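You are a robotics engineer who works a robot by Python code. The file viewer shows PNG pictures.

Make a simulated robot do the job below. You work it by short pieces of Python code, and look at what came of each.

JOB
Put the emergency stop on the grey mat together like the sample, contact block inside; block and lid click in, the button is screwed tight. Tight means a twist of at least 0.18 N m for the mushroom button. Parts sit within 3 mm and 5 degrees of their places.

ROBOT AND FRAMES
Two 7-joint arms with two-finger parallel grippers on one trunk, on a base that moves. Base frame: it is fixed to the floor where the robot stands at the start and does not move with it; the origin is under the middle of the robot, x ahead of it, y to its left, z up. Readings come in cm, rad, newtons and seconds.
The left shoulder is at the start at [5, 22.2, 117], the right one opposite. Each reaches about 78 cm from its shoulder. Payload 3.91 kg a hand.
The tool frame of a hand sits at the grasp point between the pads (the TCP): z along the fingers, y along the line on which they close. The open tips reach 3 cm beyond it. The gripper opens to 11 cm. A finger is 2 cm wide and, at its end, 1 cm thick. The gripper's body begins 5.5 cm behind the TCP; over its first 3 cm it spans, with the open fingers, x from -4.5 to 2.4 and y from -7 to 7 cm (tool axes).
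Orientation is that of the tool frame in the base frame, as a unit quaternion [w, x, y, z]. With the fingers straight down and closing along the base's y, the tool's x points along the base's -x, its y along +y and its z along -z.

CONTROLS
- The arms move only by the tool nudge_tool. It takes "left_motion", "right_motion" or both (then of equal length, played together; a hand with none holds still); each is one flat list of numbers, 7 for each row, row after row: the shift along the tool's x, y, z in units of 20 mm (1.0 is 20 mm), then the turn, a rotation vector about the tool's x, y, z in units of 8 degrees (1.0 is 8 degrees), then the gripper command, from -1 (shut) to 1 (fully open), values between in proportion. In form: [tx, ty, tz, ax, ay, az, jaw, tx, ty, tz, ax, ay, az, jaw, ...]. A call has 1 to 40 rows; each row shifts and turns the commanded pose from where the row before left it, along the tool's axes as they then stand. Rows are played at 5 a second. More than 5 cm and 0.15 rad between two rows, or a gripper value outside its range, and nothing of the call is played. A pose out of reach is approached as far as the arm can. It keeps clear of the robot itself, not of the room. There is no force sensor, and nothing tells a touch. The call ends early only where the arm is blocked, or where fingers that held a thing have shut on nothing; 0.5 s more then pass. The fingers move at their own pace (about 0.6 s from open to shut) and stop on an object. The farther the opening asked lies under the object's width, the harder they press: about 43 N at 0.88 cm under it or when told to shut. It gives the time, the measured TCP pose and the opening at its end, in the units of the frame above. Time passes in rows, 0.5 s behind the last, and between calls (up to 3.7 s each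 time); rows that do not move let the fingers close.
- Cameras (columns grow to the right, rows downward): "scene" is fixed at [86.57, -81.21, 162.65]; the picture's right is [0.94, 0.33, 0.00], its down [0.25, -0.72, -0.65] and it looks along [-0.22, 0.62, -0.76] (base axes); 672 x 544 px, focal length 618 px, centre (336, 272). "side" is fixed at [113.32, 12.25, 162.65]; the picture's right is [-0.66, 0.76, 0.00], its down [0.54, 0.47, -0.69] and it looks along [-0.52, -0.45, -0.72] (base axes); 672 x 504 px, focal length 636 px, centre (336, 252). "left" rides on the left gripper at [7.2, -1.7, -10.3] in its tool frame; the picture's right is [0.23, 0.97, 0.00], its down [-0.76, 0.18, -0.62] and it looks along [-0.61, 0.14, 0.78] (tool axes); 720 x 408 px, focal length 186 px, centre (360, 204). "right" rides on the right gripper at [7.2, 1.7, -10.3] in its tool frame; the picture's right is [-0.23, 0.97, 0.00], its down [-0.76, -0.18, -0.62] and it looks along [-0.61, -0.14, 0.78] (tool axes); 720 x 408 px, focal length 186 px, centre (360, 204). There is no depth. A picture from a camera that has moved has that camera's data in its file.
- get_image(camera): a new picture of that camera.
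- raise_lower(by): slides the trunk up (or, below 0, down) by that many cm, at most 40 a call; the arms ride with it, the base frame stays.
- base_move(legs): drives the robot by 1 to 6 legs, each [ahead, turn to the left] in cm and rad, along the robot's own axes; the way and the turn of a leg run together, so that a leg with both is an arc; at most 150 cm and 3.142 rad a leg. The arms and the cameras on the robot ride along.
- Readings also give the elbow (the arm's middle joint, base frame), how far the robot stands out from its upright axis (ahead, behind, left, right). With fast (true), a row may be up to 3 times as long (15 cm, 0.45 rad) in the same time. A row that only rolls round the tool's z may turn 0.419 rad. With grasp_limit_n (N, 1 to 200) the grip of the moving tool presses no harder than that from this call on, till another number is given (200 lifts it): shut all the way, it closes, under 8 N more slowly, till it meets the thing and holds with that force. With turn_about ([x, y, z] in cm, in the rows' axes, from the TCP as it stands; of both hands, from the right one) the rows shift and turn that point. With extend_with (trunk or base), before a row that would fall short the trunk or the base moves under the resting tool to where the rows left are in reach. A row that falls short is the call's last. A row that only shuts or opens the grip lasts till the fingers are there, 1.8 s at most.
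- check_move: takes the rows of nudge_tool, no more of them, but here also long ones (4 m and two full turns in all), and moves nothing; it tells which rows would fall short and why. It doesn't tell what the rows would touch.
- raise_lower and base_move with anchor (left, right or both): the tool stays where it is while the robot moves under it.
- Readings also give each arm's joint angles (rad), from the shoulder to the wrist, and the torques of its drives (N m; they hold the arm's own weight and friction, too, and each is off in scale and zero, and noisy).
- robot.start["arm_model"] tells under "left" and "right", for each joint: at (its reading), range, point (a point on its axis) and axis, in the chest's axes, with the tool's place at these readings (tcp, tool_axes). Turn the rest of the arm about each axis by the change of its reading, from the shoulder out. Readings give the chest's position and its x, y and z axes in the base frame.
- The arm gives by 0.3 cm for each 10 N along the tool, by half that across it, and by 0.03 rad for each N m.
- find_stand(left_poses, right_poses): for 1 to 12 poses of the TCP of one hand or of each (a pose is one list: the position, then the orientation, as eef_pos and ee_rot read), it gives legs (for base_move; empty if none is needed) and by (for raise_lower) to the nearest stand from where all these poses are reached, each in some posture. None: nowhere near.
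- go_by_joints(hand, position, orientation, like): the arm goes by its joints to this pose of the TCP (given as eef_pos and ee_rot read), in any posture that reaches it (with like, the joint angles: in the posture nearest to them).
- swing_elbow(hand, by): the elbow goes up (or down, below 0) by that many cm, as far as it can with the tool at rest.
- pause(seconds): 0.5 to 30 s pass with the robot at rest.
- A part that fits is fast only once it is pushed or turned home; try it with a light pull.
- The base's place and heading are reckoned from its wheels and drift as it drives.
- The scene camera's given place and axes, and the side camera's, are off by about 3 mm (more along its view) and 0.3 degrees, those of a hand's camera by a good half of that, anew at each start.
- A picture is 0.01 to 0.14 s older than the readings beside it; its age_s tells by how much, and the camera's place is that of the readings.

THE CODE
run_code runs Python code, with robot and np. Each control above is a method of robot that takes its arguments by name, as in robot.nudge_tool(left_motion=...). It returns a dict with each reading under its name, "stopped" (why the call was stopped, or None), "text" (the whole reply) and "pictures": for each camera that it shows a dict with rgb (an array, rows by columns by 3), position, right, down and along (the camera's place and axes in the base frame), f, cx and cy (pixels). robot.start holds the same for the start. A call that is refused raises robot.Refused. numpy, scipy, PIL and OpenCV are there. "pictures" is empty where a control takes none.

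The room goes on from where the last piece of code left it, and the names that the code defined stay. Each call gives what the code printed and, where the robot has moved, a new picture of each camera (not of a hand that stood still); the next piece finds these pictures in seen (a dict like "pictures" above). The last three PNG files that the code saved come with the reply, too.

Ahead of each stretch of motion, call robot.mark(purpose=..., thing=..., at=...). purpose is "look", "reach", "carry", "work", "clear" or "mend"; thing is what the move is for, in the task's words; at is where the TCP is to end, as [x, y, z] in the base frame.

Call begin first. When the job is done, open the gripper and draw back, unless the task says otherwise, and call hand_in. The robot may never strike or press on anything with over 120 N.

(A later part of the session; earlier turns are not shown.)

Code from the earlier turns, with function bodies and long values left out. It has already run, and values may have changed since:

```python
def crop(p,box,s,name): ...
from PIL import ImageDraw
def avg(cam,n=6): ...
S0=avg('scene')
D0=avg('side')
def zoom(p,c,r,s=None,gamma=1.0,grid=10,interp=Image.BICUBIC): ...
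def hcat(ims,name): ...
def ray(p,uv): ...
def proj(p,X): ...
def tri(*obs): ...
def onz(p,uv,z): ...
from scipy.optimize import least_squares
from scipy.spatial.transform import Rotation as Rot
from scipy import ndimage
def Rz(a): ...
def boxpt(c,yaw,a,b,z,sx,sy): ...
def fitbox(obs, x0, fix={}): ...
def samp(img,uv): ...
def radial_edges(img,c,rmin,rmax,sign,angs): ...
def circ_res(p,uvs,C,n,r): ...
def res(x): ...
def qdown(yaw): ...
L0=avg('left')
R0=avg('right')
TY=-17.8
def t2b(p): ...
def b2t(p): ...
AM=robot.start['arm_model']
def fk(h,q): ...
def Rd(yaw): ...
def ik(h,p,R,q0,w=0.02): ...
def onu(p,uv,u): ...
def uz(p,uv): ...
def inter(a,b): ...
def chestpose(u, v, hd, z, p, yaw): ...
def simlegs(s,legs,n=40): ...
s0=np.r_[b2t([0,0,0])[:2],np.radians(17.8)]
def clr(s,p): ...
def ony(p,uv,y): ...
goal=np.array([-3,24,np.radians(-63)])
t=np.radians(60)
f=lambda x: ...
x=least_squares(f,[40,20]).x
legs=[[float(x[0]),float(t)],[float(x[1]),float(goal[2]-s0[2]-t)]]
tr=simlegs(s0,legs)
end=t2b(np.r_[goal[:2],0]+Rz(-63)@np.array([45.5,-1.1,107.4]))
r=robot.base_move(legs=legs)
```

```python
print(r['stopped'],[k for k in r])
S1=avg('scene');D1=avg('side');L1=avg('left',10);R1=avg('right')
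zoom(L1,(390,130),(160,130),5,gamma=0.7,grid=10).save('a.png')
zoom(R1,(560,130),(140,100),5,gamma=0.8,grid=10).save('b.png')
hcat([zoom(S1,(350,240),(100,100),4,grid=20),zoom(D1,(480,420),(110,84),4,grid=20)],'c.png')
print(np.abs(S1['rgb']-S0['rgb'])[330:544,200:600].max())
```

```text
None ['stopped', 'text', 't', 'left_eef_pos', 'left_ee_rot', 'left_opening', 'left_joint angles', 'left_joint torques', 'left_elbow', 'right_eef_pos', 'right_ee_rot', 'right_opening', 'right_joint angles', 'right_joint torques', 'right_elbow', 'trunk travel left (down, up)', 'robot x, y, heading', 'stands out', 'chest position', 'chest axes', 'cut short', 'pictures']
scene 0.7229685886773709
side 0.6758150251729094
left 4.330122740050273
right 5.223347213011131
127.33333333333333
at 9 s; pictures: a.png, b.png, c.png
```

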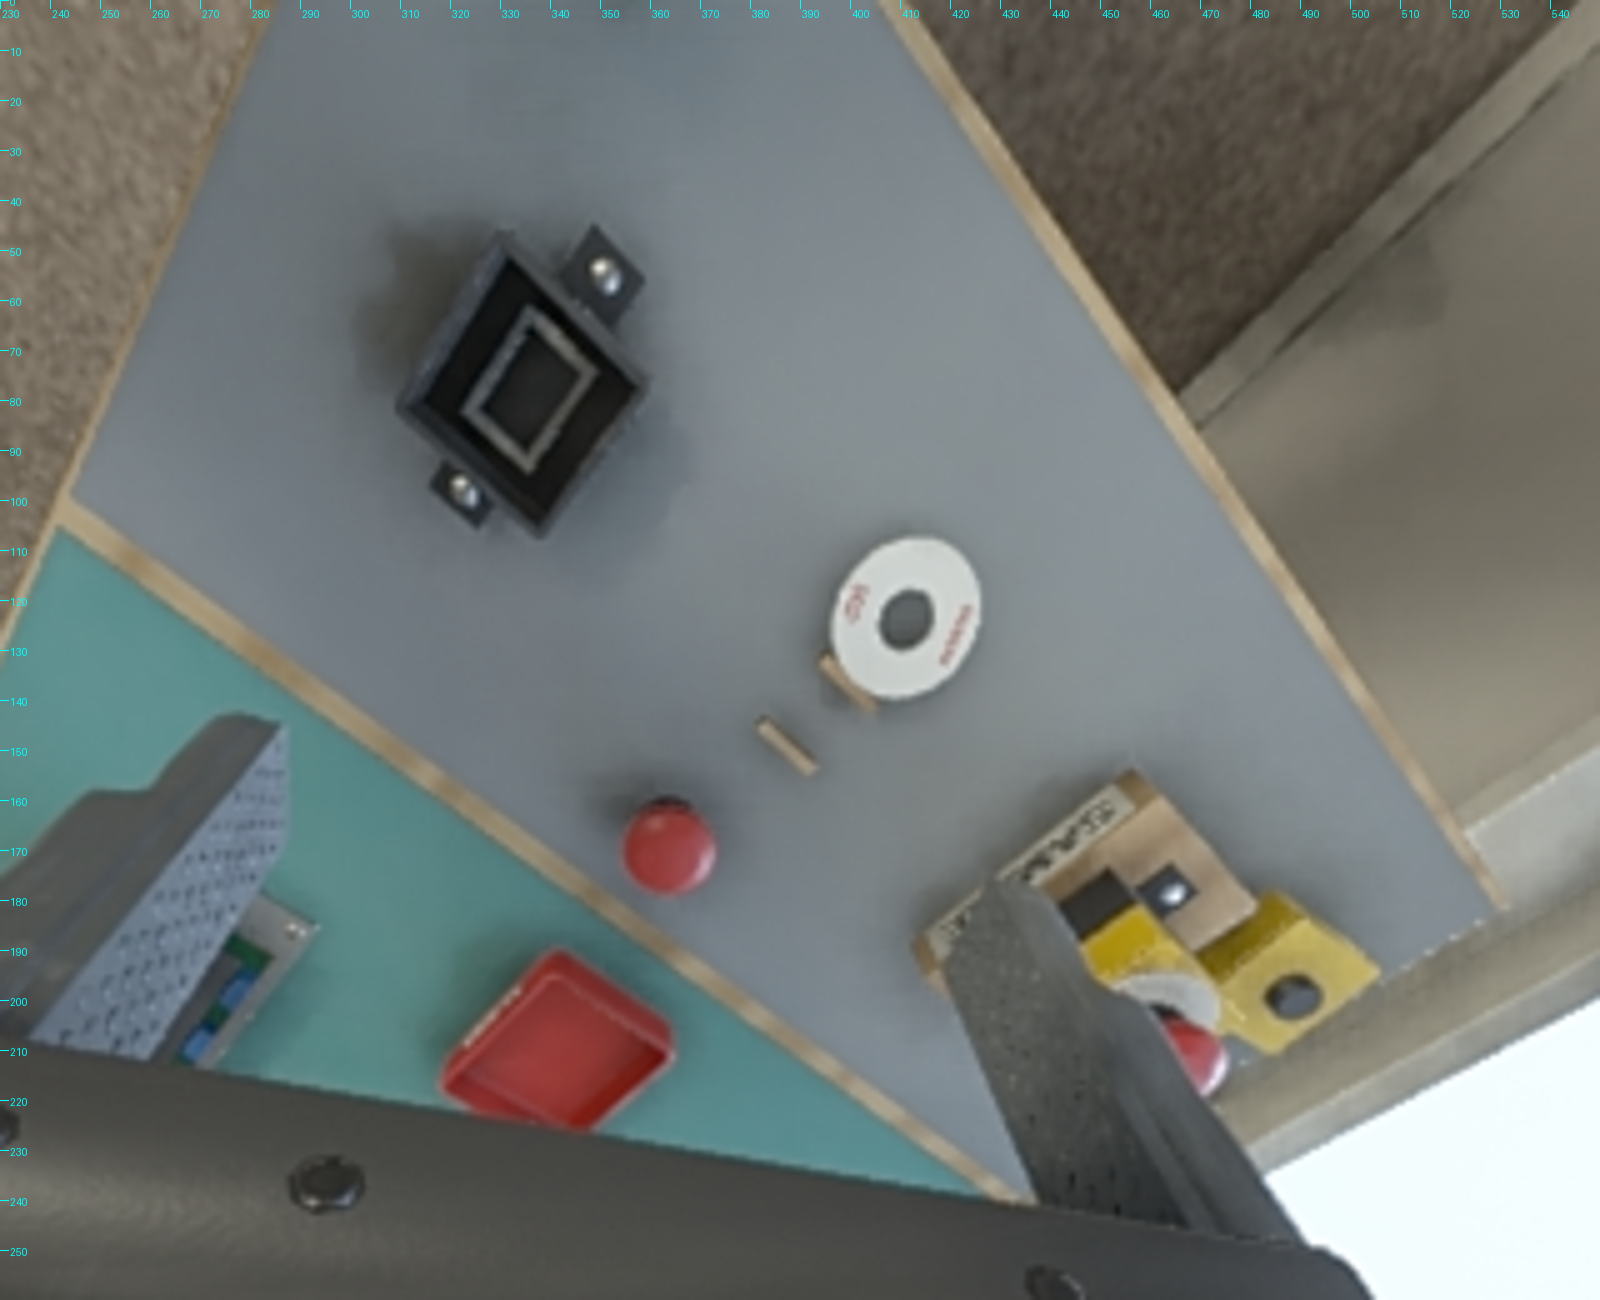

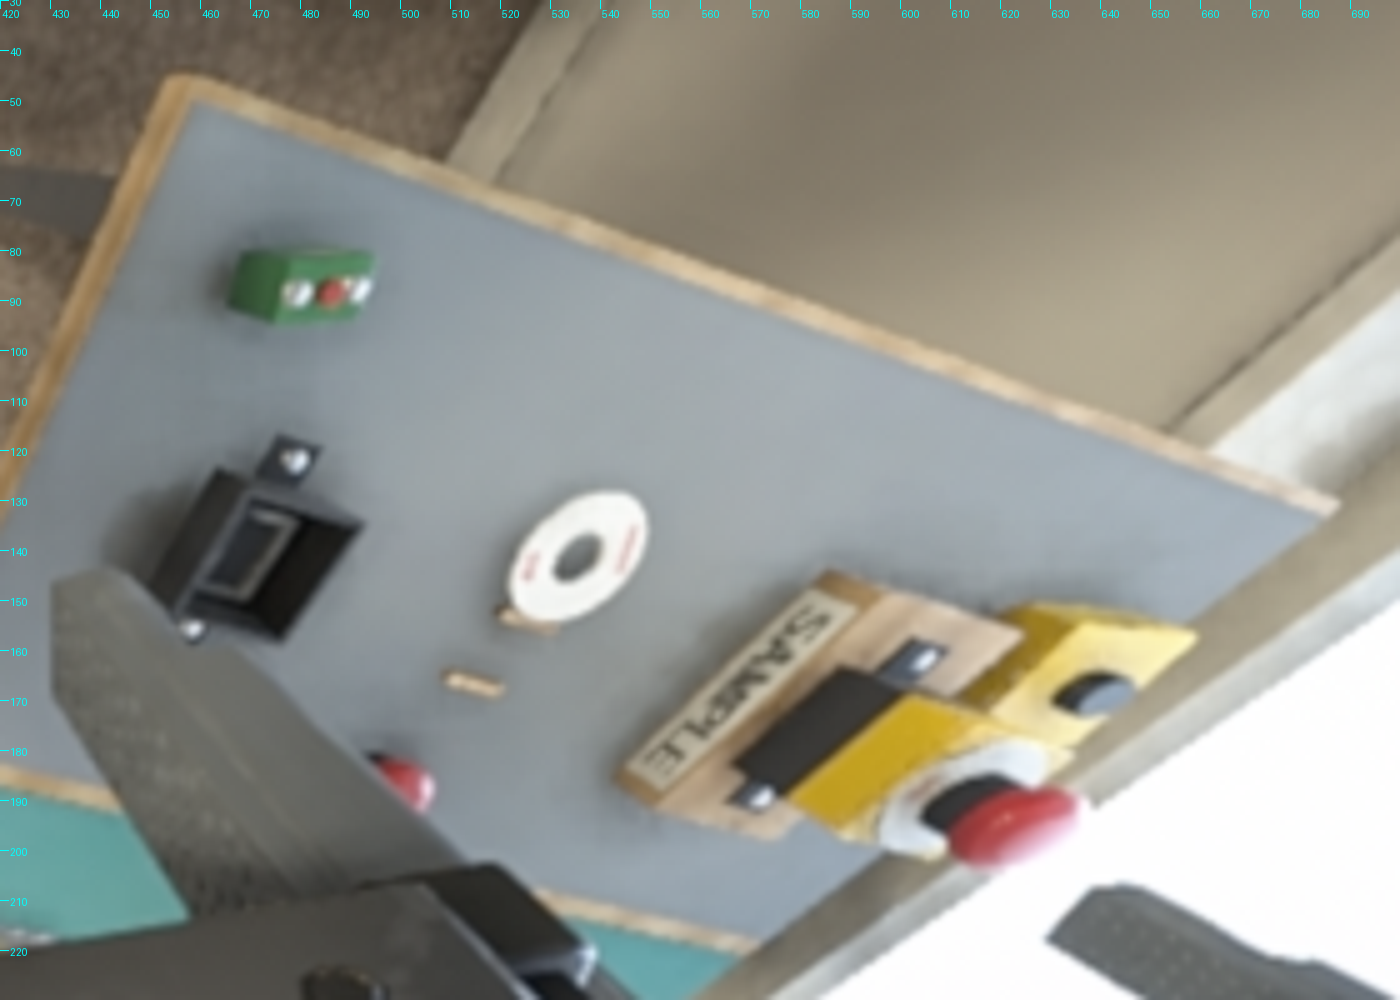

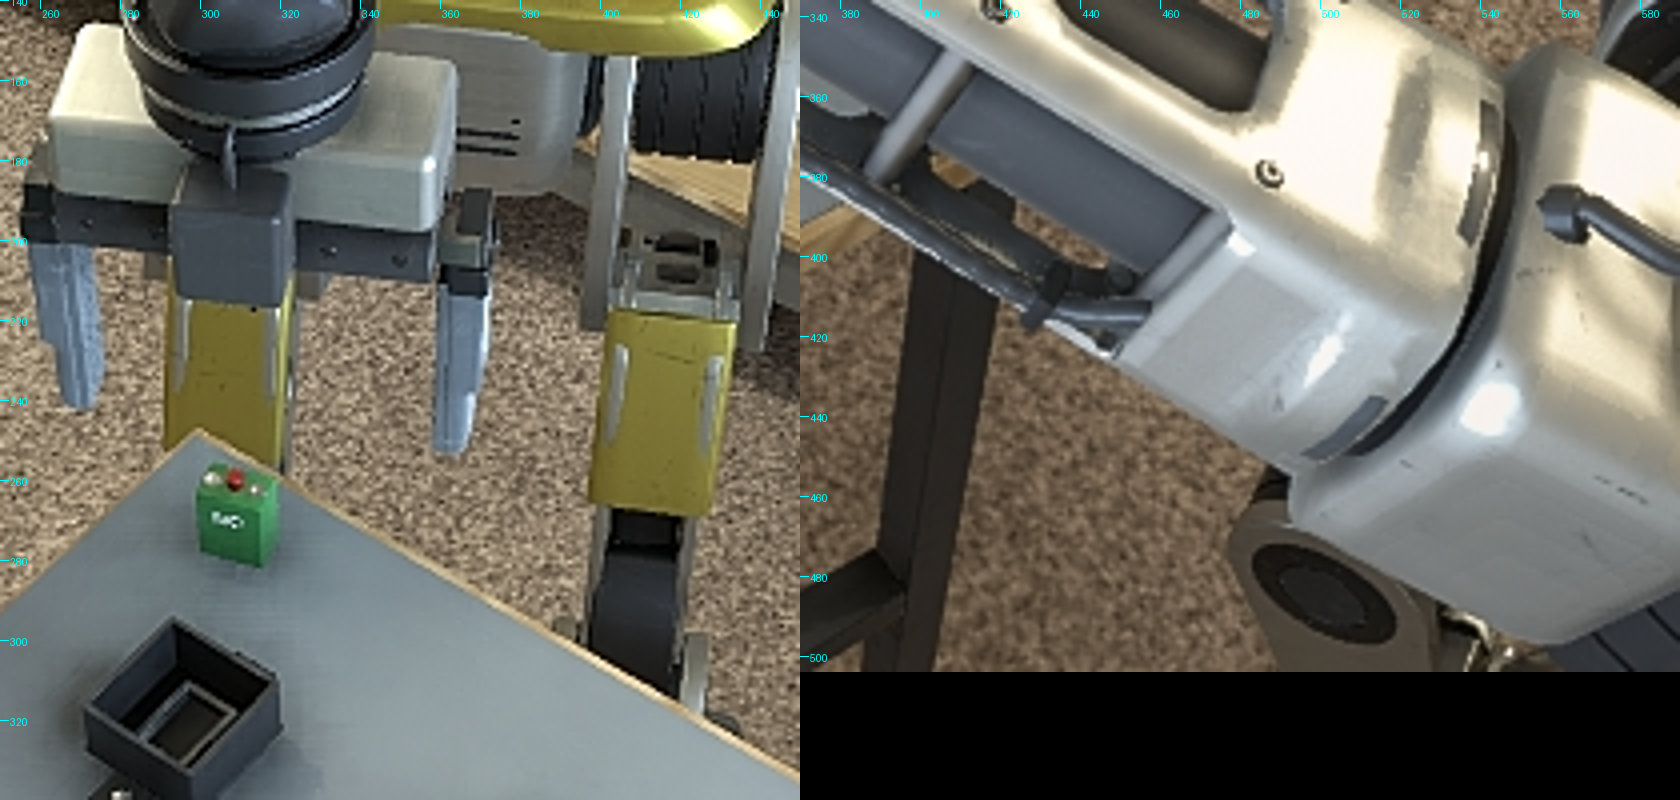

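```python
import copy,cv2
def q2R(q): return Rot.from_quat([q[1],q[2],q[3],q[0]]).as_matrix()
def rv(v): return cv2.Rodrigues(np.radians(np.array(v,float)))[0]
def Rz(a):
    a=np.radians(a);c,s=np.cos(a),np.sin(a);return np.array([[c,-s,0],[s,c,0],[0,0,1.]])
PR={}  # name -> (prior mean, sigma)
X={}
def par(n,m,s): PR[n]=(np.array(m,float),np.ones(len(m))*np.array(s,float));X[n]=np.array(m,float)
par('G',[0,0,0],[20,20,20])
for c in('scene','side'): par(c,[0]*6,[.25,.25,.5,.25,.25,.25])
for c in('left','right'): par(c,[0]*6,[.15,.15,.2,.15,.15,.15])
par('zm',[80.35],1)
par('box',[60.81,-27.35,-17.7],[3,3,5]);par('boxd',[5.65,5.65,3.2,.3],[.3,.3,.3,.1])
par('pock',[2.0,3.2,1.2,.3],[.3,.3,.5,.1])
par('blk',[59.22,-16.87,-.9],[3,3,5]);par('blkd',[3,1.8,3.9,.5],.3)
par('lid',[100.25,-35.39,-8.1],[3,3,5]);par('lidd',[5.7,5.7,.5,2.9,1.1,4.1],.4)
par('smp',[90.27,-36.98,-17.7],[3,3,5]);par('ped',[7.9,11.9,2.7],.5)
par('ring',[76.226,-28.683,80.904,0.055,0.126],[3,3,1,.2,.2]);par('ringd',[2.8,1.15],.2)
par('btn',[71.37,-40.23],3);par('btnd',[2.8],.5)
par('tab',[54.92,-10.85,-17.8,57.5],[3,3,5,3]);par('scr',[3.9,.5],.5)
PIC={}
def addpic(n,p,cam,rd=None,now=True):
    PIC[n]=dict(p=p,cam=cam,rd=rd,now=now)
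    if cam in('left','right'): par('e_'+n,[0]*6,[.04,.04,.04,.06,.06,.06])
addpic('S0',S0,'scene',None,False);addpic('D0',D0,'side',None,False)
addpic('L0',L0,'left',robot.start,False);addpic('R0',R0,'right',robot.start,False)
addpic('L1',L1,'left',r);addpic('R1',R1,'right',r)
GC=np.array([60.8,-27.35,0])
def cam(n,X):
    d=PIC[n];p=d['p'];R=np.array([p['right'],p['down'],p['along']],float).T;o=np.array(p['position'],float)
    e=X[d['cam']]+(X['e_'+n] if 'e_'+n in X else 0)
    o=o+R@e[:3];R=R@rv(e[3:])
    if not d['now']:
        G=Rz(X['G'][2]);o=G@(o-GC)+GC+np.r_[X['G'][:2],0];R=G@R
    return dict(position=o,right=R[:,0],down=R[:,1],along=R[:,2],f=p['f'],cx=p['cx'],cy=p['cy'],rgb=p['rgb'])
def loc(X,n,p): 
    c=X[n];return np.array(p,float)@Rz(c[2] if len(c)==3 else 0).T+np.r_[c[:2],X['zm'][0]]
def bx(sx,sy,t): return lambda X: loc(X,'box',[sx*X['boxd'][0]/2,sy*X['boxd'][1]/2,t*X['boxd'][2]])
def bk(sx,sy,t): return lambda X: loc(X,'blk',[sx*X['blkd'][0]/2,sy*X['blkd'][1]/2,t*X['blkd'][2]])
def ld(sx,sy,t): return lambda X: loc(X,'lid',[sx*X['lidd'][0]/2,sy*X['lidd'][1]/2,X['lidd'][2+t]])
def pd(sx,sy,t): return lambda X: loc(X,'smp',[sx*X['ped'][0]/2,sy*X['ped'][1]/2,X['ped'][2]*t])
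def pk(sx,sy): return lambda X: loc(X,'box',[sx*(X['pock'][0]/2+X['pock'][3]),sy*(X['pock'][1]/2+X['pock'][3]),X['pock'][2]])
def sc(sy): return lambda X: loc(X,'box',[0,sy*X['scr'][0],X['scr'][1]])
def ssc(sy): return lambda X: loc(X,'smp',[0,sy*X['scr'][0],X['scr'][1]+X['ped'][2]])
plg=lambda X: loc(X,'blk',[0,0,X['blkd'][2]+X['blkd'][3]])
stud=lambda X: loc(X,'lid',[0,0,X['lidd'][5]])
rng=lambda X: X['ring'][:3]
btn=lambda X: loc(X,'btn',[0,0,X['btnd'][0]])
def tb(k): return lambda X: np.r_[X['tab'][:2],X['zm'][0]-.15]+Rz(X['tab'][2])@np.array([k*X['tab'][3],0,0])
PO={'S0':[(bx(-1,1,1),(293,294)),(bx(1,1,1),(319.5,309.5)),(bx(1,-1,1),(297.3,334)),(bx(-1,-1,1),(270.3,316.5)),(bx(-1,-1,0),(271.7,327.8)),(bx(1,-1,0),(298,345.3)),(bx(1,1,0),(320.7,321.8)),
 (bk(-1,1,1),(303,255.5)),(bk(1,1,1),(319.5,259.7)),(bk(1,-1,1),(315,267.3)),(bk(-1,-1,1),(299,263)),(bk(-1,-1,0),(300,277.8)),(bk(1,-1,0),(315.5,282.3)),(plg,(308.8,259)),
 (ld(-1,1,1),(525.3,407.7)),(ld(1,1,1),(566.3,425.3)),(ld(1,-1,1),(555,461)),(ld(-1,-1,1),(513,442)),(ld(-1,-1,0),(510,450)),(ld(1,-1,0),(550,468.5)),(stud,(541.8,429.5)),
 (pd(1,1,1),(510.3,406.3)),(pd(1,-1,1),(469,471.7)),(pd(-1,-1,1),(418,438)),(pd(-1,-1,0),(417,447)),(rng,(384.7,356.2)),(btn,(330.5,402)),(tb(0),(299.3,246.8)),(tb(1),(606,423)),(sc(-1),(280.4,339.3)),(ssc(-1),(451.5,441.3)),(pk(-1,1),(297,309.7)),(pk(1,1),(309.7,317.8))],
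'D0':[(bx(-1,1,1),(388,303.3)),(bx(1,1,1),(358.5,318)),(bx(1,-1,1),(339.8,294.5)),(bx(-1,-1,1),(368.7,280.7)),(bx(1,-1,0),(339.8,306.5)),(bx(1,1,0),(358,330.3)),(bx(-1,1,0),(387.6,315.5)),
 (bk(-1,1,1),(433.5,321.7)),(bk(1,1,1),(422,332.8)),(bk(1,-1,1),(412.5,326.5)),(bk(-1,-1,1),(424,315.6)),(bk(1,-1,0),(411,341.5)),(bk(1,1,0),(420.5,347.8)),(bk(-1,1,0),(431.3,336.3)),(plg,(423.3,321.8)),
 (ld(-1,1,1),(162.5,442)),(ld(1,1,1),(124.5,468)),(ld(1,-1,1),(103.5,437)),(ld(-1,-1,1),(141.7,412.3)),(ld(1,1,0),(128,476.5)),(ld(-1,1,0),(166,450)),(stud,(130.8,434.8)),
 (pd(-1,1,1),(225.7,404)),(pd(1,1,1),(172,430.3)),(pd(1,-1,1),(143,367.3)),(pd(1,1,0),(175.3,439.5)),(pd(-1,1,0),(227.5,413.5)),(rng,(292.8,364)),(btn,(261.2,297.5)),(tb(0),(467.5,343.5)),(sc(1),(376.7,326)),(ssc(1),(193,403.7)),(pk(-1,-1),(364.5,296)),(pk(1,-1),(350.7,303.3))],
'L1':[(bx(-1,1,1),(331,45.6)),(bx(1,1,1),(360.3,76)),(bx(1,-1,1),(338,108.4)),(bx(-1,-1,1),(308.6,81.4)),(sc(1),(351,55)),(sc(-1),(323,98.4)),(pk(-1,1),(335.6,60.6)),(pk(1,1),(350,74.4)),(pk(1,-1),(335.8,95)),(pk(-1,-1),(322,82.4)),
 (rng,(411.2,123.6)),(btn,(364,171.3)),(stud,(489.6,200)),(ld(1,1,1),(506.2,194.2)),(ld(1,-1,1),(484.6,211)),(ld(-1,1,1),(491,184)),(pd(-1,1,0),(456,153.4)),(pd(1,1,1),(481.4,181.4)),(ssc(1),(464.6,178.6)),(tb(1),(531.8,181.4))],
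'R1':[(plg,(486.6,88.6)),(bk(1,1,1),(495,80.4)),(bk(1,-1,1),(490.4,93.4)),(bk(-1,-1,0),(465,91)),(bx(1,1,1),(493.4,134.4)),(bx(1,-1,1),(476.6,158.4)),(bx(-1,1,0),(463.6,123.4)),(sc(1),(478.6,121.8)),(sc(-1),(458.6,155.4)),(rng,(535.4,141.2)),(tb(0),(455.5,44.2)),(tb(1),(688,131)),(ssc(1),(604.8,162)),(ssc(-1),(572,189.2)),(pd(-1,1,0),(585.6,143.6)),(pd(1,1,1),(625,156.6)),(ld(1,1,1),(660,156.6)),(stud,(640.6,168.8))],
'L0':[(bx(-1,-1,1),(193,138)),(bx(1,-1,1),(193,164.8)),(bx(1,1,1),(223.5,176.5)),(bx(-1,1,0),(235.5,149.5)),(bx(-1,-1,0),(205,135.3)),(tb(0),(303,140.3)),(sc(1),(237.7,163.5))],
'R0':[(tb(0),(438.5,188.7)),(sc(1),(394,216.7)),(sc(-1),(370,215.7))]}
EO={}  # pic -> list of (edgefn, idx, uv, normal, sigma)
def solve(free=None,psig=0.5,verbose=True):
    names=[k for k in X if free is None or k in free];sz=[len(X[k]) for k in names];off=np.r_[0,np.cumsum(sz)]
    def un(x):
        Y=dict(X)
        for i,k in enumerate(names): Y[k]=x[off[i]:off[i+1]]
        return Y
    def res(x,parts=False):
        Y=un(x);out={}
        for n in PIC:
            if not PO.get(n) and not EO.get(n): continue
            c=cam(n,Y)
            if PO.get(n): out['p'+n]=((np.atleast_2d(proj(c,np.array([f(Y) for f,uv in PO[n]])))-np.array([uv for f,uv in PO[n]]))/psig).ravel()
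            if EO.get(n): out['e'+n]=np.concatenate([((np.atleast_2d(proj(c,f(Y)[i]))-uv)*nn).sum(1)/sg for f,i,uv,nn,sg in EO[n]])
        if parts: return out
        d=np.concatenate(list(out.values()));d=np.sign(d)*np.sqrt(2*2.25*(np.sqrt(1+d*d/2.25)-1))
        return np.r_[d,np.concatenate([(Y[k]-PR[k][0])/PR[k][1] for k in names])]
    s=least_squares(res,np.concatenate([X[k] for k in names]),x_scale=np.concatenate([np.minimum(PR[k][1],1) for k in names]),diff_step=None,max_nfev=25)
    X.update({k:v.copy() for k,v in un(s.x).items()})
    sd=np.sqrt(np.diag(np.linalg.inv(s.jac.T@s.jac)))
    if verbose:
        print({k:round(float(np.sqrt(np.mean(v**2))),2) for k,v in res(s.x,True).items()})
        for i,k in enumerate(names):
            if not k.startswith('e_') or verbose==2: print(k,X[k],'+-',sd[off[i]:off[i+1]])
import time;t0=time.time();solve();print(time.time()-t0)
```

```text
{'pS0': 0.56, 'pD0': 0.68, 'pL0': 2.32, 'pR0': 1.08, 'pL1': 0.73, 'pR1': 1.2}
G [ 3.7  -0.52  2.7 ] +- [0.18 0.18 0.2 ]
scene [ 0.07  0.27  0.14 -0.13 -0.31  0.21] +- [0.21 0.21 0.3  0.13 0.13 0.16]
side [-0.06 -0.17  0.28  0.18 -0.16 -0.05] +- [0.22 0.21 0.31 0.13 0.13 0.15]
left [-0.03 -0.04 -0.05  0.08  0.11  0.02] +- [0.12 0.12 0.14 0.13 0.11 0.11]
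right [ 0.09  0.02 -0.1   0.03  0.05  0.13] +- [0.12 0.13 0.15 0.13 0.1  0.11]
zm [80.33] +- [0.2]
box [ 64.29 -28.57 -15.03] +- [0.13 0.13 0.27]
boxd [5.57 5.68 3.16 0.3 ] +- [0.04 0.04 0.05 0.1 ]
pock [2.12 3.12 1.07 0.31] +- [0.15 0.16 0.08 0.07]
blk [ 62.15 -18.2    1.89] +- [0.13 0.14 0.78]
blkd [2.9  1.86 3.85 0.61] +- [0.05 0.05 0.06 0.09]
lid [103.98 -34.71  -5.75] +- [0.21 0.16 0.31]
lidd [5.73 5.8  0.51 2.97 1.1  4.05] +- [0.04 0.05 0.1  0.07 0.4  0.08]
smp [ 94.1  -36.78 -15.3 ] +- [0.19 0.15 0.23]
ped [ 7.9  11.86  2.84] +- [0.06 0.07 0.06]
ring [ 79.67 -29.18  80.79   0.06   0.13] +- [0.16 0.15 0.2  0.2  0.2 ]
ringd [2.8  1.15] +- [0.2 0.2]
btn [ 75.43 -40.9 ] +- [0.15 0.15]
btnd [2.9] +- [0.1]
tab [ 57.41 -12.28 -15.54  57.65] +- [0.14 0.15 0.14 0.22]
scr [3.89 0.51] +- [0.03 0.06]
2.4292070865631104
at 9 s; pictures: none, as the robot has not moved
```

```python
from scipy.spatial.transform import Slerp
last=r
LOG=[]
def cur(): return np.array(last['left_eef_pos'],float),q2R(last['left_ee_rot'])
def jaw(w): return float(np.clip(w/5.5-1,-1,1))
def yawof(R): return np.degrees(np.arctan2(-R[1,0],-R[0,0]))
def rows_from(poses,jaws,start=None):
    p,R=start or cur();out=[]
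    for (pn,Rn),j in zip(poses,jaws):
        out+=list(R.T@(pn-p)/2)+list(np.degrees(Rot.from_matrix(R.T@Rn).as_rotvec())/8)+[j];p,R=pn,Rn
    return [float(v) for v in out]
def path(pts,R1,n=None,vmax=3.5,wmax=0.135,rad=4,rspan=(0,1),start=None,ease=0.6):
    p0,R0_=start or cur();pts=[p0]+[np.array(p,float) for p in pts];poly=[pts[0]]
    for i in range(1,len(pts)-1):
        a,b,c=pts[i-1:i+2];la,lc=np.linalg.norm(b-a),np.linalg.norm(c-b)
        A=b+(a-b)/la*min(rad,la*.5);C=b+(c-b)/lc*min(rad,lc*.5)
        for t in np.linspace(0,1,12): poly.append((1-t)**2*A+2*t*(1-t)*b+t*t*C)
    poly.append(pts[-1]);poly=np.array(poly);L=np.r_[0,np.cumsum(np.linalg.norm(np.diff(poly,axis=0),axis=1)+1e-9)]
    w=Rot.from_matrix(R0_.T@R1).as_rotvec()
    for m in ([n] if n else range(2,41)):
        t=np.arange(0,m+1)/m;s=t-ease*np.sin(2*np.pi*t)/(2*np.pi)
        Pp=np.array([np.interp(s*L[-1],L,poly[:,k]) for k in range(3)]).T
        u=np.clip((t-rspan[0])/(rspan[1]-rspan[0]),0,1);u=u-0.25*np.sin(2*np.pi*u)/(2*np.pi)
        if np.linalg.norm(np.diff(Pp,axis=0),axis=1).max()<=vmax and np.diff(u).max()*np.linalg.norm(w)<=wmax: break
    return [(Pp[i],R0_@Rot.from_rotvec(w*u[i]).as_matrix()) for i in range(1,m+1)]
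def show(r):
    R=q2R(r['left_ee_rot'])
    print('t',r['t'],'pos',r['left_eef_pos'],'yaw %.2f'%yawof(R),'z-axis',np.degrees(R[:2,2]),'open',r['left_opening'],'stopped',r['stopped'])
    print('  q',r['left_joint angles'],'tau',r['left_joint torques'],'elbow',r['left_elbow'],'chest',r['chest position'],r['robot x, y, heading'])
    ex=[l for l in r['text'].split('\n') if not l.startswith(('t:','left_','right_','trunk','robot x','stands','chest'))]
    if ex: print('  ',ex)
def play(rows,**kw):
    global last
    last=robot.nudge_tool(left_motion=rows,**kw);LOG.append(last);show(last);return last
def go(poses,j,start=None,**kw):
    js=[j]*len(poses) if np.isscalar(j) else j
    return play(rows_from(poses,js,start),**kw)
TYW=-15.2
seq=[([62.15,-18.2,90.5],2),([62.15,-18.2,85.6],2),([64.3,-28.6,92],75),([64.3,-28.6,86],75),([64.3,-28.6,100],75),([104,-34.7,100],-5.7),([104,-34.7,84.5],-5.7),([104,-34.7,100],-5.7),([64.3,-28.6,100],-15),([64.3,-28.6,87],-15),([79.7,-29.2,83.4],69),([75.4,-40.9,84.5],150),([64.3,-28.6,91],175)]
ps=[(np.array(p,float),Rd(y)) for p,y in seq]
print(robot.check_move(left_motion=rows_from(ps,[1]*len(ps)))['text'])
```

```text
every row is in reach
at 9 s; pictures: scene, side
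```

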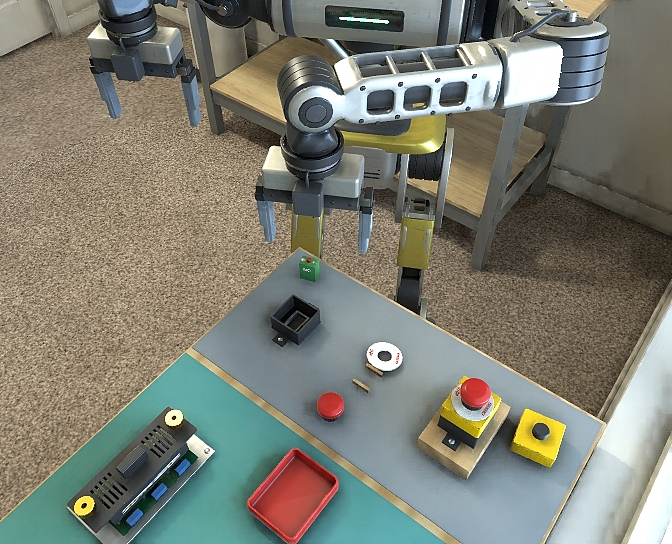

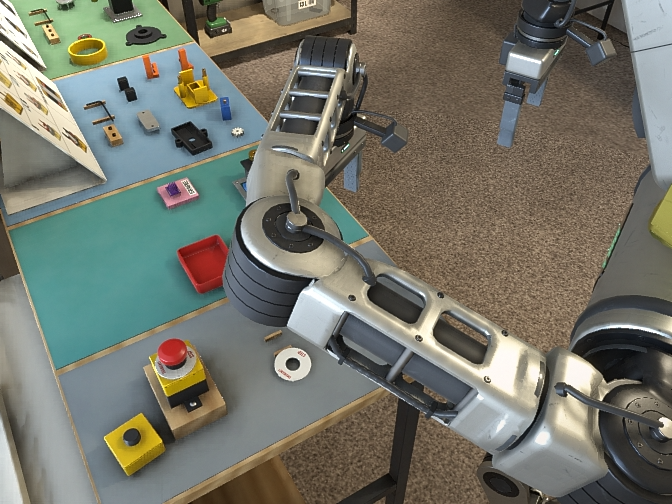

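```python
tgt=np.array([62.15,-18.2,89.8])
robot.mark(purpose='reach',thing='contact block',at=[62.15,-18.2,85.6])
ps=path([tgt+[0,0,5],tgt],Rd(1.9),rad=5)
n=len(ps);print(n)
go(ps,[jaw(w) for w in np.linspace(11,4.2,n+1)[1:]])
L2=avg('left',10);S2=avg('scene');r2=last
```

```text
13
t 12.0 pos [62.16, -17.95, 90.01] yaw 1.95 z-axis [0.23 0.12] open 4.18 stopped None
  q [1.717, 0.003, -1.969, 1.824, -1.518, 1.155, 0.026] tau [11.0, 1.56, 6.16, -0.65, -0.07, 0.01, -0.03] elbow [88.63, -15.78, 120.46] chest [60.99, 13.53, 116.94] [60.93, 13.54, -1.355]
   ["left joints allow a turn about the tool's z of: [2.967, -2.967]"]
left 2.565483398673314
scene 0.7289367597771379
at 12 s; pictures: scene, left, side
```

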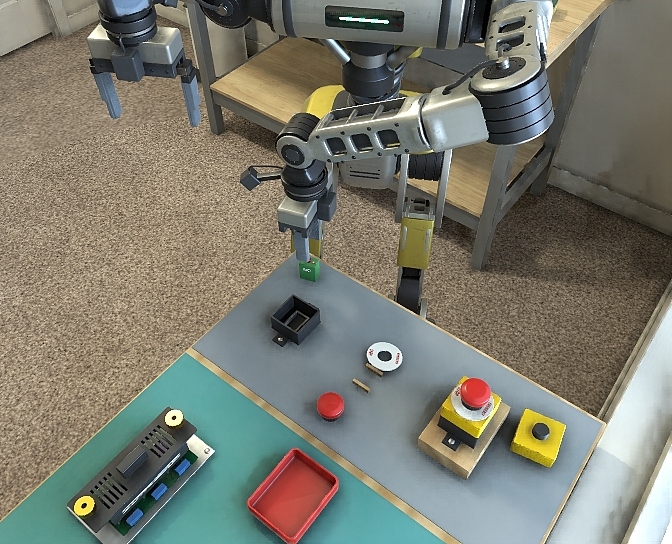

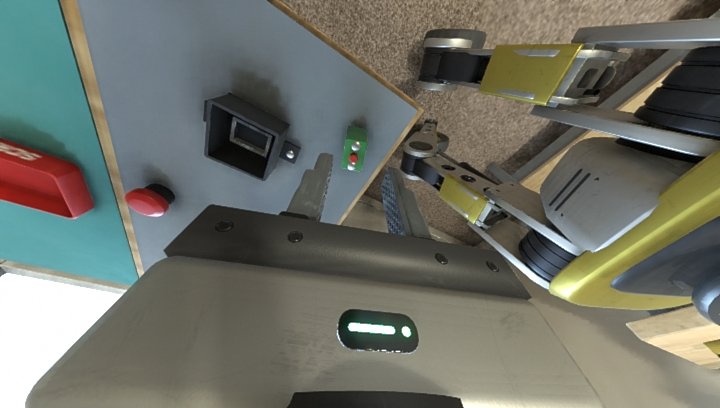

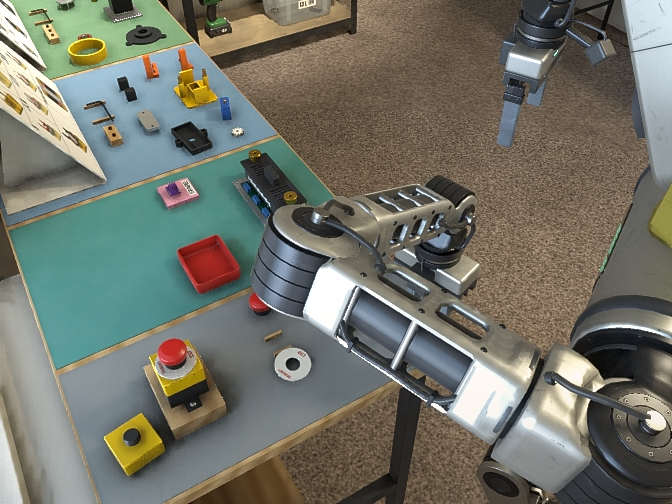

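```python
g=robot.get_image(camera='left');print(g['text']);print(L2['position'],L2['along'], r2['pictures'].keys())
p_,R_=cur();print(R_.T@(L2['position']-p_),R_.T@L2['along'],R_.T@L2['right'])
p_,R_=np.array(r['left_eef_pos']),q2R(r['left_ee_rot']);print(R_.T@(L1['position']-p_),R_.T@L1['along'],R_.T@L1['right'])
zoom(L2,(315,150),(125,75),6,gamma=0.7).save('a.png')
hcat([zoom(L2,(358,160),(50,45),8,gamma=0.8),zoom(S2,(305,240),(45,50),7)],'b.png')
```

```text
taken
[ 54.95 -19.89 100.23] [ 0.61  0.16 -0.78] dict_keys([])
[  7.23  -1.67 -10.25] [-0.61  0.14  0.78] [0.23 0.97 0.  ]
[  7.4   -1.66 -10.29] [-0.61  0.14  0.78] [ 0.23  0.97 -0.  ]
at 12 s; pictures: a.png, b.png
```

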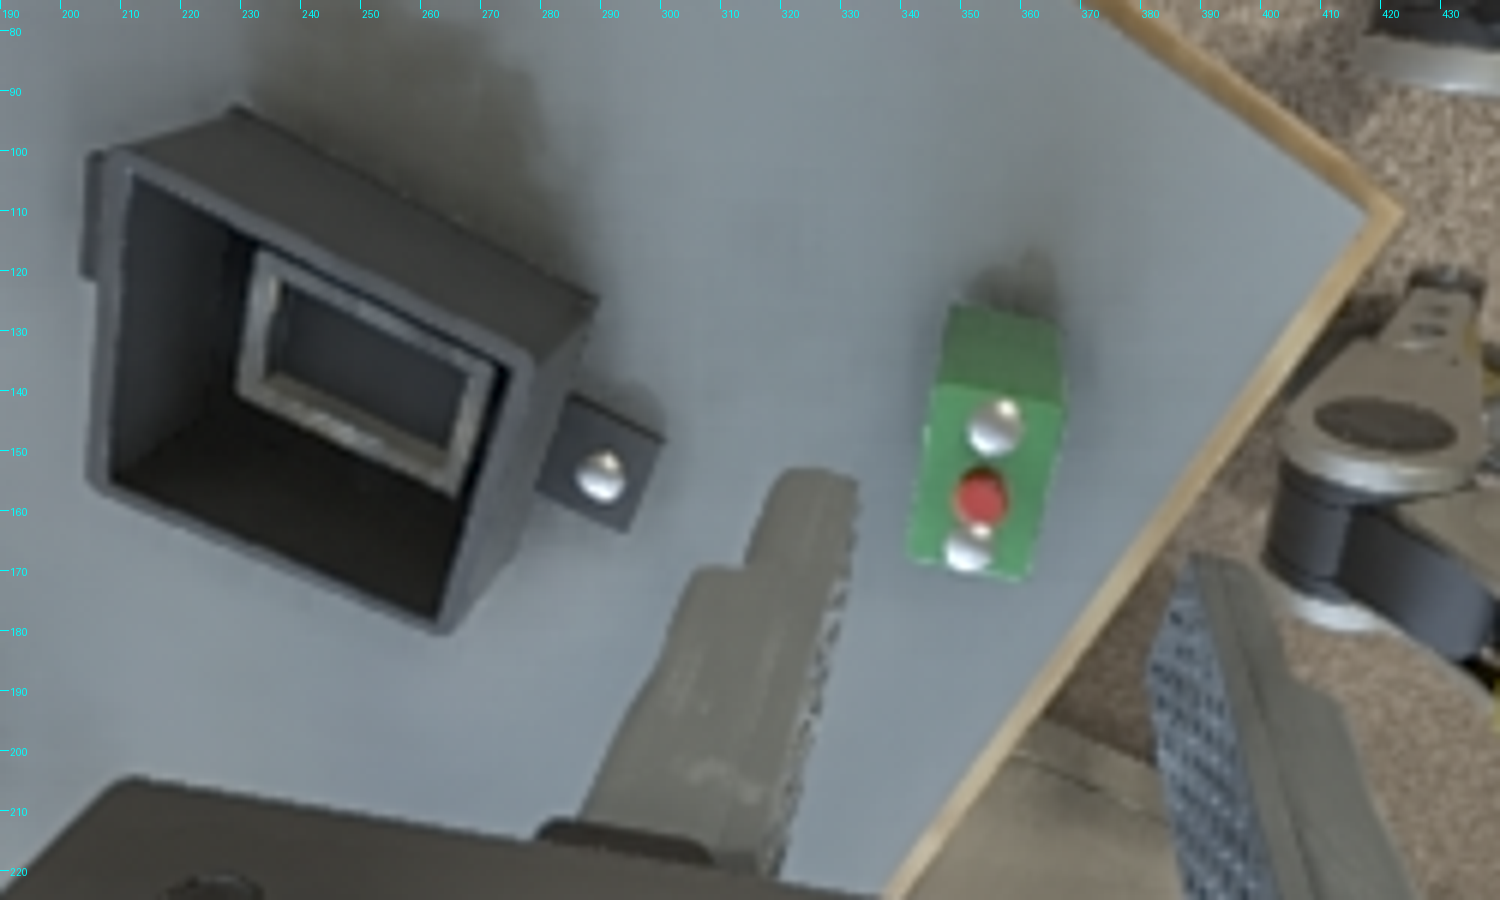

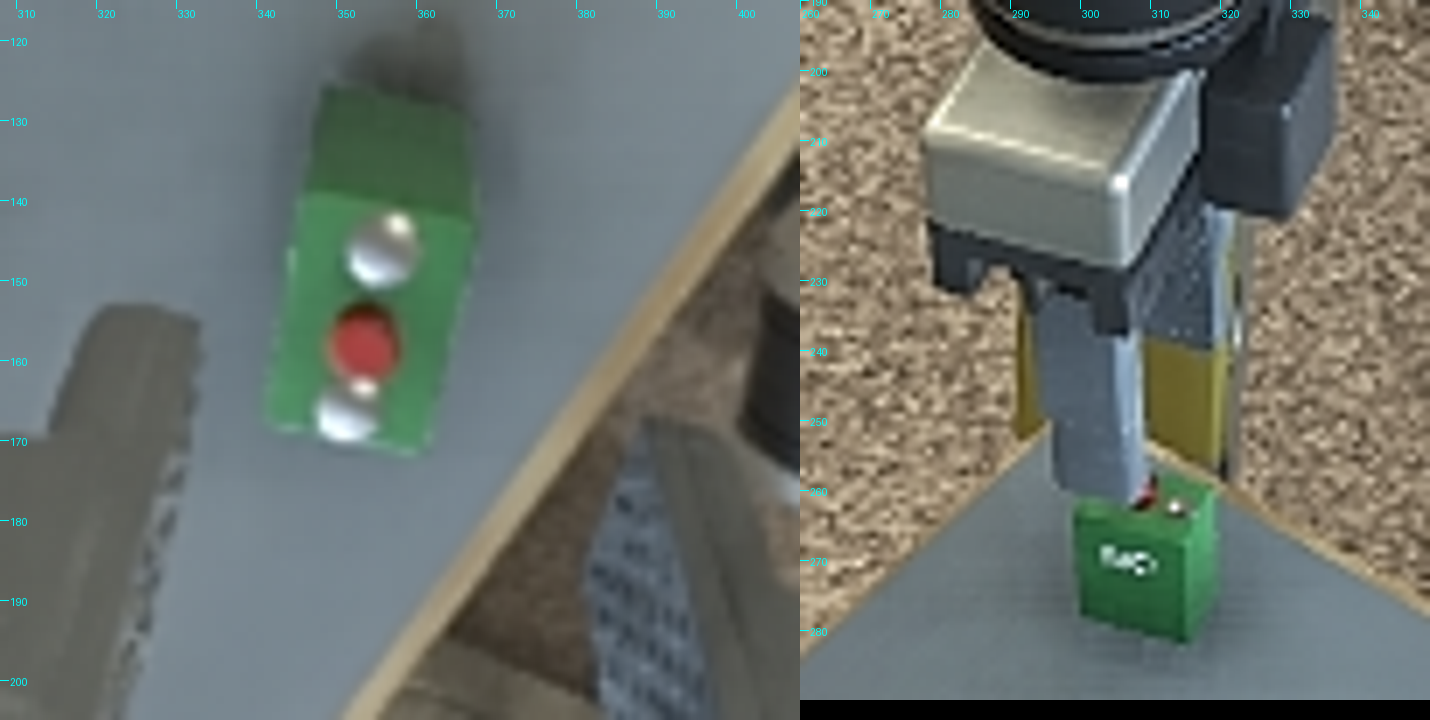

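```python
for k in list(PR):
    if k.startswith('e_'): PR[k]=(PR[k][0],np.array([.07,.07,.07,.12,.12,.12]))
def addpic(n,p,cam_,rd=None,now=True):
    PIC[n]=dict(p=p,cam=cam_,rd=rd,now=now)
    if cam_ in('left','right'): par('e_'+n,[0]*6,[.07,.07,.07,.12,.12,.12])
addpic('L2',L2,'left',r2)
PO['L2']=[(bx(-1,-1,0),(229.3,92.2)),(bx(-1,1,0),(290,124.3)),(pk(-1,-1),(233.2,116)),(pk(-1,1),(272.8,135.7)),(pk(1,1),(266,157.7)),(pk(1,-1),(229,140.3)),(sc(1),(290,154.3)),(tb(0),(424.5,110)),
(bk(-1,-1,1),(345.4,138.4)),(bk(-1,1,1),(367.8,142.5)),(bk(1,1,1),(361.2,172.2)),(bk(1,-1,1),(341,168.2)),(bk(-1,-1,0),(348.5,125.2)),(bk(-1,1,0),(366.5,128.5)),(plg,(353.5,158.7))]
solve(verbose=False)
TT=np.linspace(.14,.86,10)
def seg(a,b,T=TT): 
    a=np.array(a,float);b=np.array(b,float);return a+T[:,None]*(b-a)
CN=[(-1,-1),(1,-1),(1,1),(-1,1)]
def rect(a,b,z,T=TT): return np.concatenate([seg([CN[i][0]*a/2,CN[i][1]*b/2,z],[CN[(i+1)%4][0]*a/2,CN[(i+1)%4][1]*b/2,z],T) for i in range(4)])
def verts(a,b,z0,z1,T=TT): return np.concatenate([seg([x*a/2,y*b/2,z0],[x*a/2,y*b/2,z1],T) for x,y in CN])
AA=np.linspace(0,2*np.pi,40,endpoint=False)
def circ(r_,z,e=0): return np.c_[r_*np.cos(AA+e),r_*np.sin(AA+e),np.full(len(AA),z)]
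def ringR(X,k='ring'):
    n=np.r_[X[k][3:5],1];n/=np.linalg.norm(n);a=np.cross([0,1,0],n);a/=np.linalg.norm(a);return np.c_[a,np.cross(n,a),n]
par('mat',[.6,.6,30.5],[1,1,3])
ED={
'box_o':lambda X,e=0: loc(X,'box',rect(X['boxd'][0],X['boxd'][1],X['boxd'][2],TT+e)),
'box_i':lambda X,e=0: loc(X,'box',rect(X['boxd'][0]-2*X['boxd'][3],X['boxd'][1]-2*X['boxd'][3],X['boxd'][2],TT+e)),
'box_b':lambda X,e=0: loc(X,'box',rect(X['boxd'][0],X['boxd'][1],0,TT+e)),
'pk_o':lambda X,e=0: loc(X,'box',rect(X['pock'][0]+2*X['pock'][3],X['pock'][1]+2*X['pock'][3],X['pock'][2],TT+e)),
'pk_i':lambda X,e=0: loc(X,'box',rect(X['pock'][0],X['pock'][1],X['pock'][2],TT+e)),
'blk_t':lambda X,e=0: loc(X,'blk',rect(*X['blkd'][:3],TT+e)),
'blk_b':lambda X,e=0: loc(X,'blk',rect(*X['blkd'][:2],0,TT+e)),
'blk_v':lambda X,e=0: loc(X,'blk',verts(*X['blkd'][:2],0,X['blkd'][2],TT+e)),
'lid_t':lambda X,e=0: loc(X,'lid',rect(*X['lidd'][:2],X['lidd'][3],TT+e)),
'lid_b':lambda X,e=0: loc(X,'lid',rect(*X['lidd'][:2],X['lidd'][2],TT+e)),
'ring_o':lambda X,e=0: circ(X['ringd'][0],0,e)@ringR(X).T+X['ring'][:3],
'ring_i':lambda X,e=0: circ(X['ringd'][1],0,e)@ringR(X).T+X['ring'][:3],
'mat':lambda X,e=0: np.concatenate([seg([X['mat'][0],-1,0],[X['mat'][0],-30,0],np.linspace(.03,.97,15)+e),seg([1,-X['mat'][1],0],[57,-X['mat'][1],0],np.linspace(.02,.97,20)+e),seg([1,-X['mat'][2],0],[57,-X['mat'][2],0],np.linspace(.02,.97,20)+e)])@Rz(X['tab'][2]).T+np.r_[X['tab'][:2],X['zm'][0]],
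}
def solids(X,objs=('box','blk','lid','smp')):
    S=[]
    def add(n,c,h): S.append((loc(X,n,c),Rz(X[n][2]),np.array(h,float)))
    if 'box' in objs:
        a,b,h,w=X['boxd'];pa,pb,ph,pw=X['pock']
        for s in(-1,1):
            add('box',[s*(a-w)/2,0,h/2],[w/2,b/2,h/2]);add('box',[0,s*(b-w)/2,h/2],[a/2,w/2,h/2])
            add('box',[0,s*3.7,.1],[1.2,1.2,.3])
    if 'blk' in objs: a,b,h,_=X['blkd'];add('blk',[0,0,h/2],[a/2,b/2,h/2]);add('blk',[0,0,h+.3],[.35,.35,.3]);add('blk',[0,0,h+.1],[1.3,.4,.15])
    if 'lid' in objs: a,b,z0,z1=X['lidd'][:4];add('lid',[0,0,(z0+z1)/2],[a/2,b/2,(z1-z0)/2]);add('lid',[0,0,z1+.6],[1.1,1.1,.6])
    if 'smp' in objs: a,b,h=X['ped'];add('smp',[0,0,h/2],[a/2,b/2,h/2]);add('smp',[0,0,h+2.8],[2.9,2.9,2.9]);add('smp',[0,0,h+7.4],[2,2,1.8])
    return S
CAMT={'left':(np.array([7.2,-1.69,-10.3]),None),'right':(np.array([7.2,1.69,-10.3]),None)}
def camR_tool(h):
    o=CAMT[h][0];p=robot.start['pictures'][h];return q2R(robot.start[h+'_ee_rot']).T@np.array([p['right'],p['down'],p['along']]).T
def toolpose(n,X):
    # tool pose implied by the picture's (corrected) camera pose
    d=PIC[n];p=d['p'];R=np.array([p['right'],p['down'],p['along']],float).T;e=X['e_'+n]
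    o=np.array(p['position'])+R@e[:3];R=R@rv(e[3:]);Rt=R@camR_tool(d['cam']).T
    return o-Rt@CAMT[d['cam']][0],Rt
def gripsolids(p,R,w,m=0.15):
    S=[(p+R@[0,0,-9],R,np.array([2.5,6,3.7]))]
    for s in(-1,1):
        S+=[(p+R@[0,s*(w/2+.5),1.5],R,np.array([1,.5,1.5])+m),(p+R@[0,s*(w/2+.75),-2.5],R,np.array([1.1,.75,3.4])+m)]
    return S
def vis(o,Pn,S,eps=0.03):
    ok=np.ones(len(Pn),bool)
    for c,R,h in S:
        a=(o-c)@R;d=(Pn-o)@R;h=np.maximum(h-eps,1e-3)
        with np.errstate(all='ignore'):
            t1=(-h-a)/d;t2=(h-a)/d
        tn=np.minimum(t1,t2).max(1);tf=np.maximum(t1,t2).min(1)
        ok&=~((tn<tf)&(tn<1)&(tf>0))
    return ok
def find_edges(n,names,S,rng_=2.0,sg=0.35,thr=0.012):
    c=cam(n,X);img=(np.clip(c['rgb'],0,255)/255.)**0.7;H,W=img.shape[:2];out=[]
    d=PIC[n]
    if d['cam'] in('left','right'): S=S+gripsolids(*toolpose(n,X),d['rd'][d['cam']+'_opening'])
    rr=np.arange(-rng_-1,rng_+1.01,0.1)
    for k in names:
        f=ED[k];Pn=f(X);uv=proj(c,Pn);t=proj(c,f(X,1e-3))-uv;t/=np.linalg.norm(t,axis=1)[:,None];nn=np.c_[-t[:,1],t[:,0]]
        ok=vis(c['position'],Pn,S)&(uv[:,0]>4)&(uv[:,0]<W-4)&(uv[:,1]>4)&(uv[:,1]<H-4)&((Pn-c['position'])@c['along']>1)
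        I=[];U=[]
        for i in np.where(ok)[0]:
            v=np.mean([[samp(img[:,:,ch],uv[i]+rr[:,None]*nn[i]+s*t[i]) for ch in range(3)] for s in(-.8,0,.8)],0)
            g=np.linalg.norm(ndimage.gaussian_filter1d(v,5,order=1,axis=1,mode='nearest'),axis=0)*10
            pk_=[j for j in range(10,len(rr)-10) if g[j]>=g[j-1] and g[j]>g[j+1] and g[j]>thr]
            if not pk_: continue
            j=max(pk_,key=lambda j: np.sqrt(g[j])*np.exp(-(rr[j]/rng_)**2*1.5))
            I.append(i);U.append(uv[i]+rr[j]*nn[i])
        if I: out.append((f,np.array(I),np.array(U),nn[I],sg))
    EO[n]=out
def overlay(n,cn,rad,s,names=None,gamma=0.7,extra=[]):
    c=cam(n,X);im=zoom(c,cn,rad,s,gamma);d=ImageDraw.Draw(im)
    def dot(uv,col,r_=1):
        for u in np.atleast_2d(uv):
            x,y=(u[0]-im.box[0])*s,(u[1]-im.box[1])*s;d.ellipse([x-r_,y-r_,x+r_,y+r_],fill=col)
    for f,i,uv,nn,sg in EO.get(n,[]): dot(uv,(0,255,0));dot(proj(c,f(X)[i]),(255,0,0))
    for k in names or []: dot(proj(c,ED[k](X)),(255,255,0))
    for Pn in extra: dot(proj(c,Pn),(255,0,255))
    return im
c=cam('L1',X);print(Rz(-X['tab'][2])@(onz(c,(244,99),X['zm'][0])-np.r_[X['tab'][:2],0]))
c=cam('L2',X);print(Rz(-X['tab'][2])@(onz(c,(417.5,110.3),X['zm'][0])-np.r_[X['tab'][:2],0]))
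overlay('L2',(315,150),(125,75),6,list(ED)).save('a.png')
```

```text
[  0.49 -27.14  80.23]
[ 0.38 -0.63 80.23]
at 12 s; pictures: a.png
```

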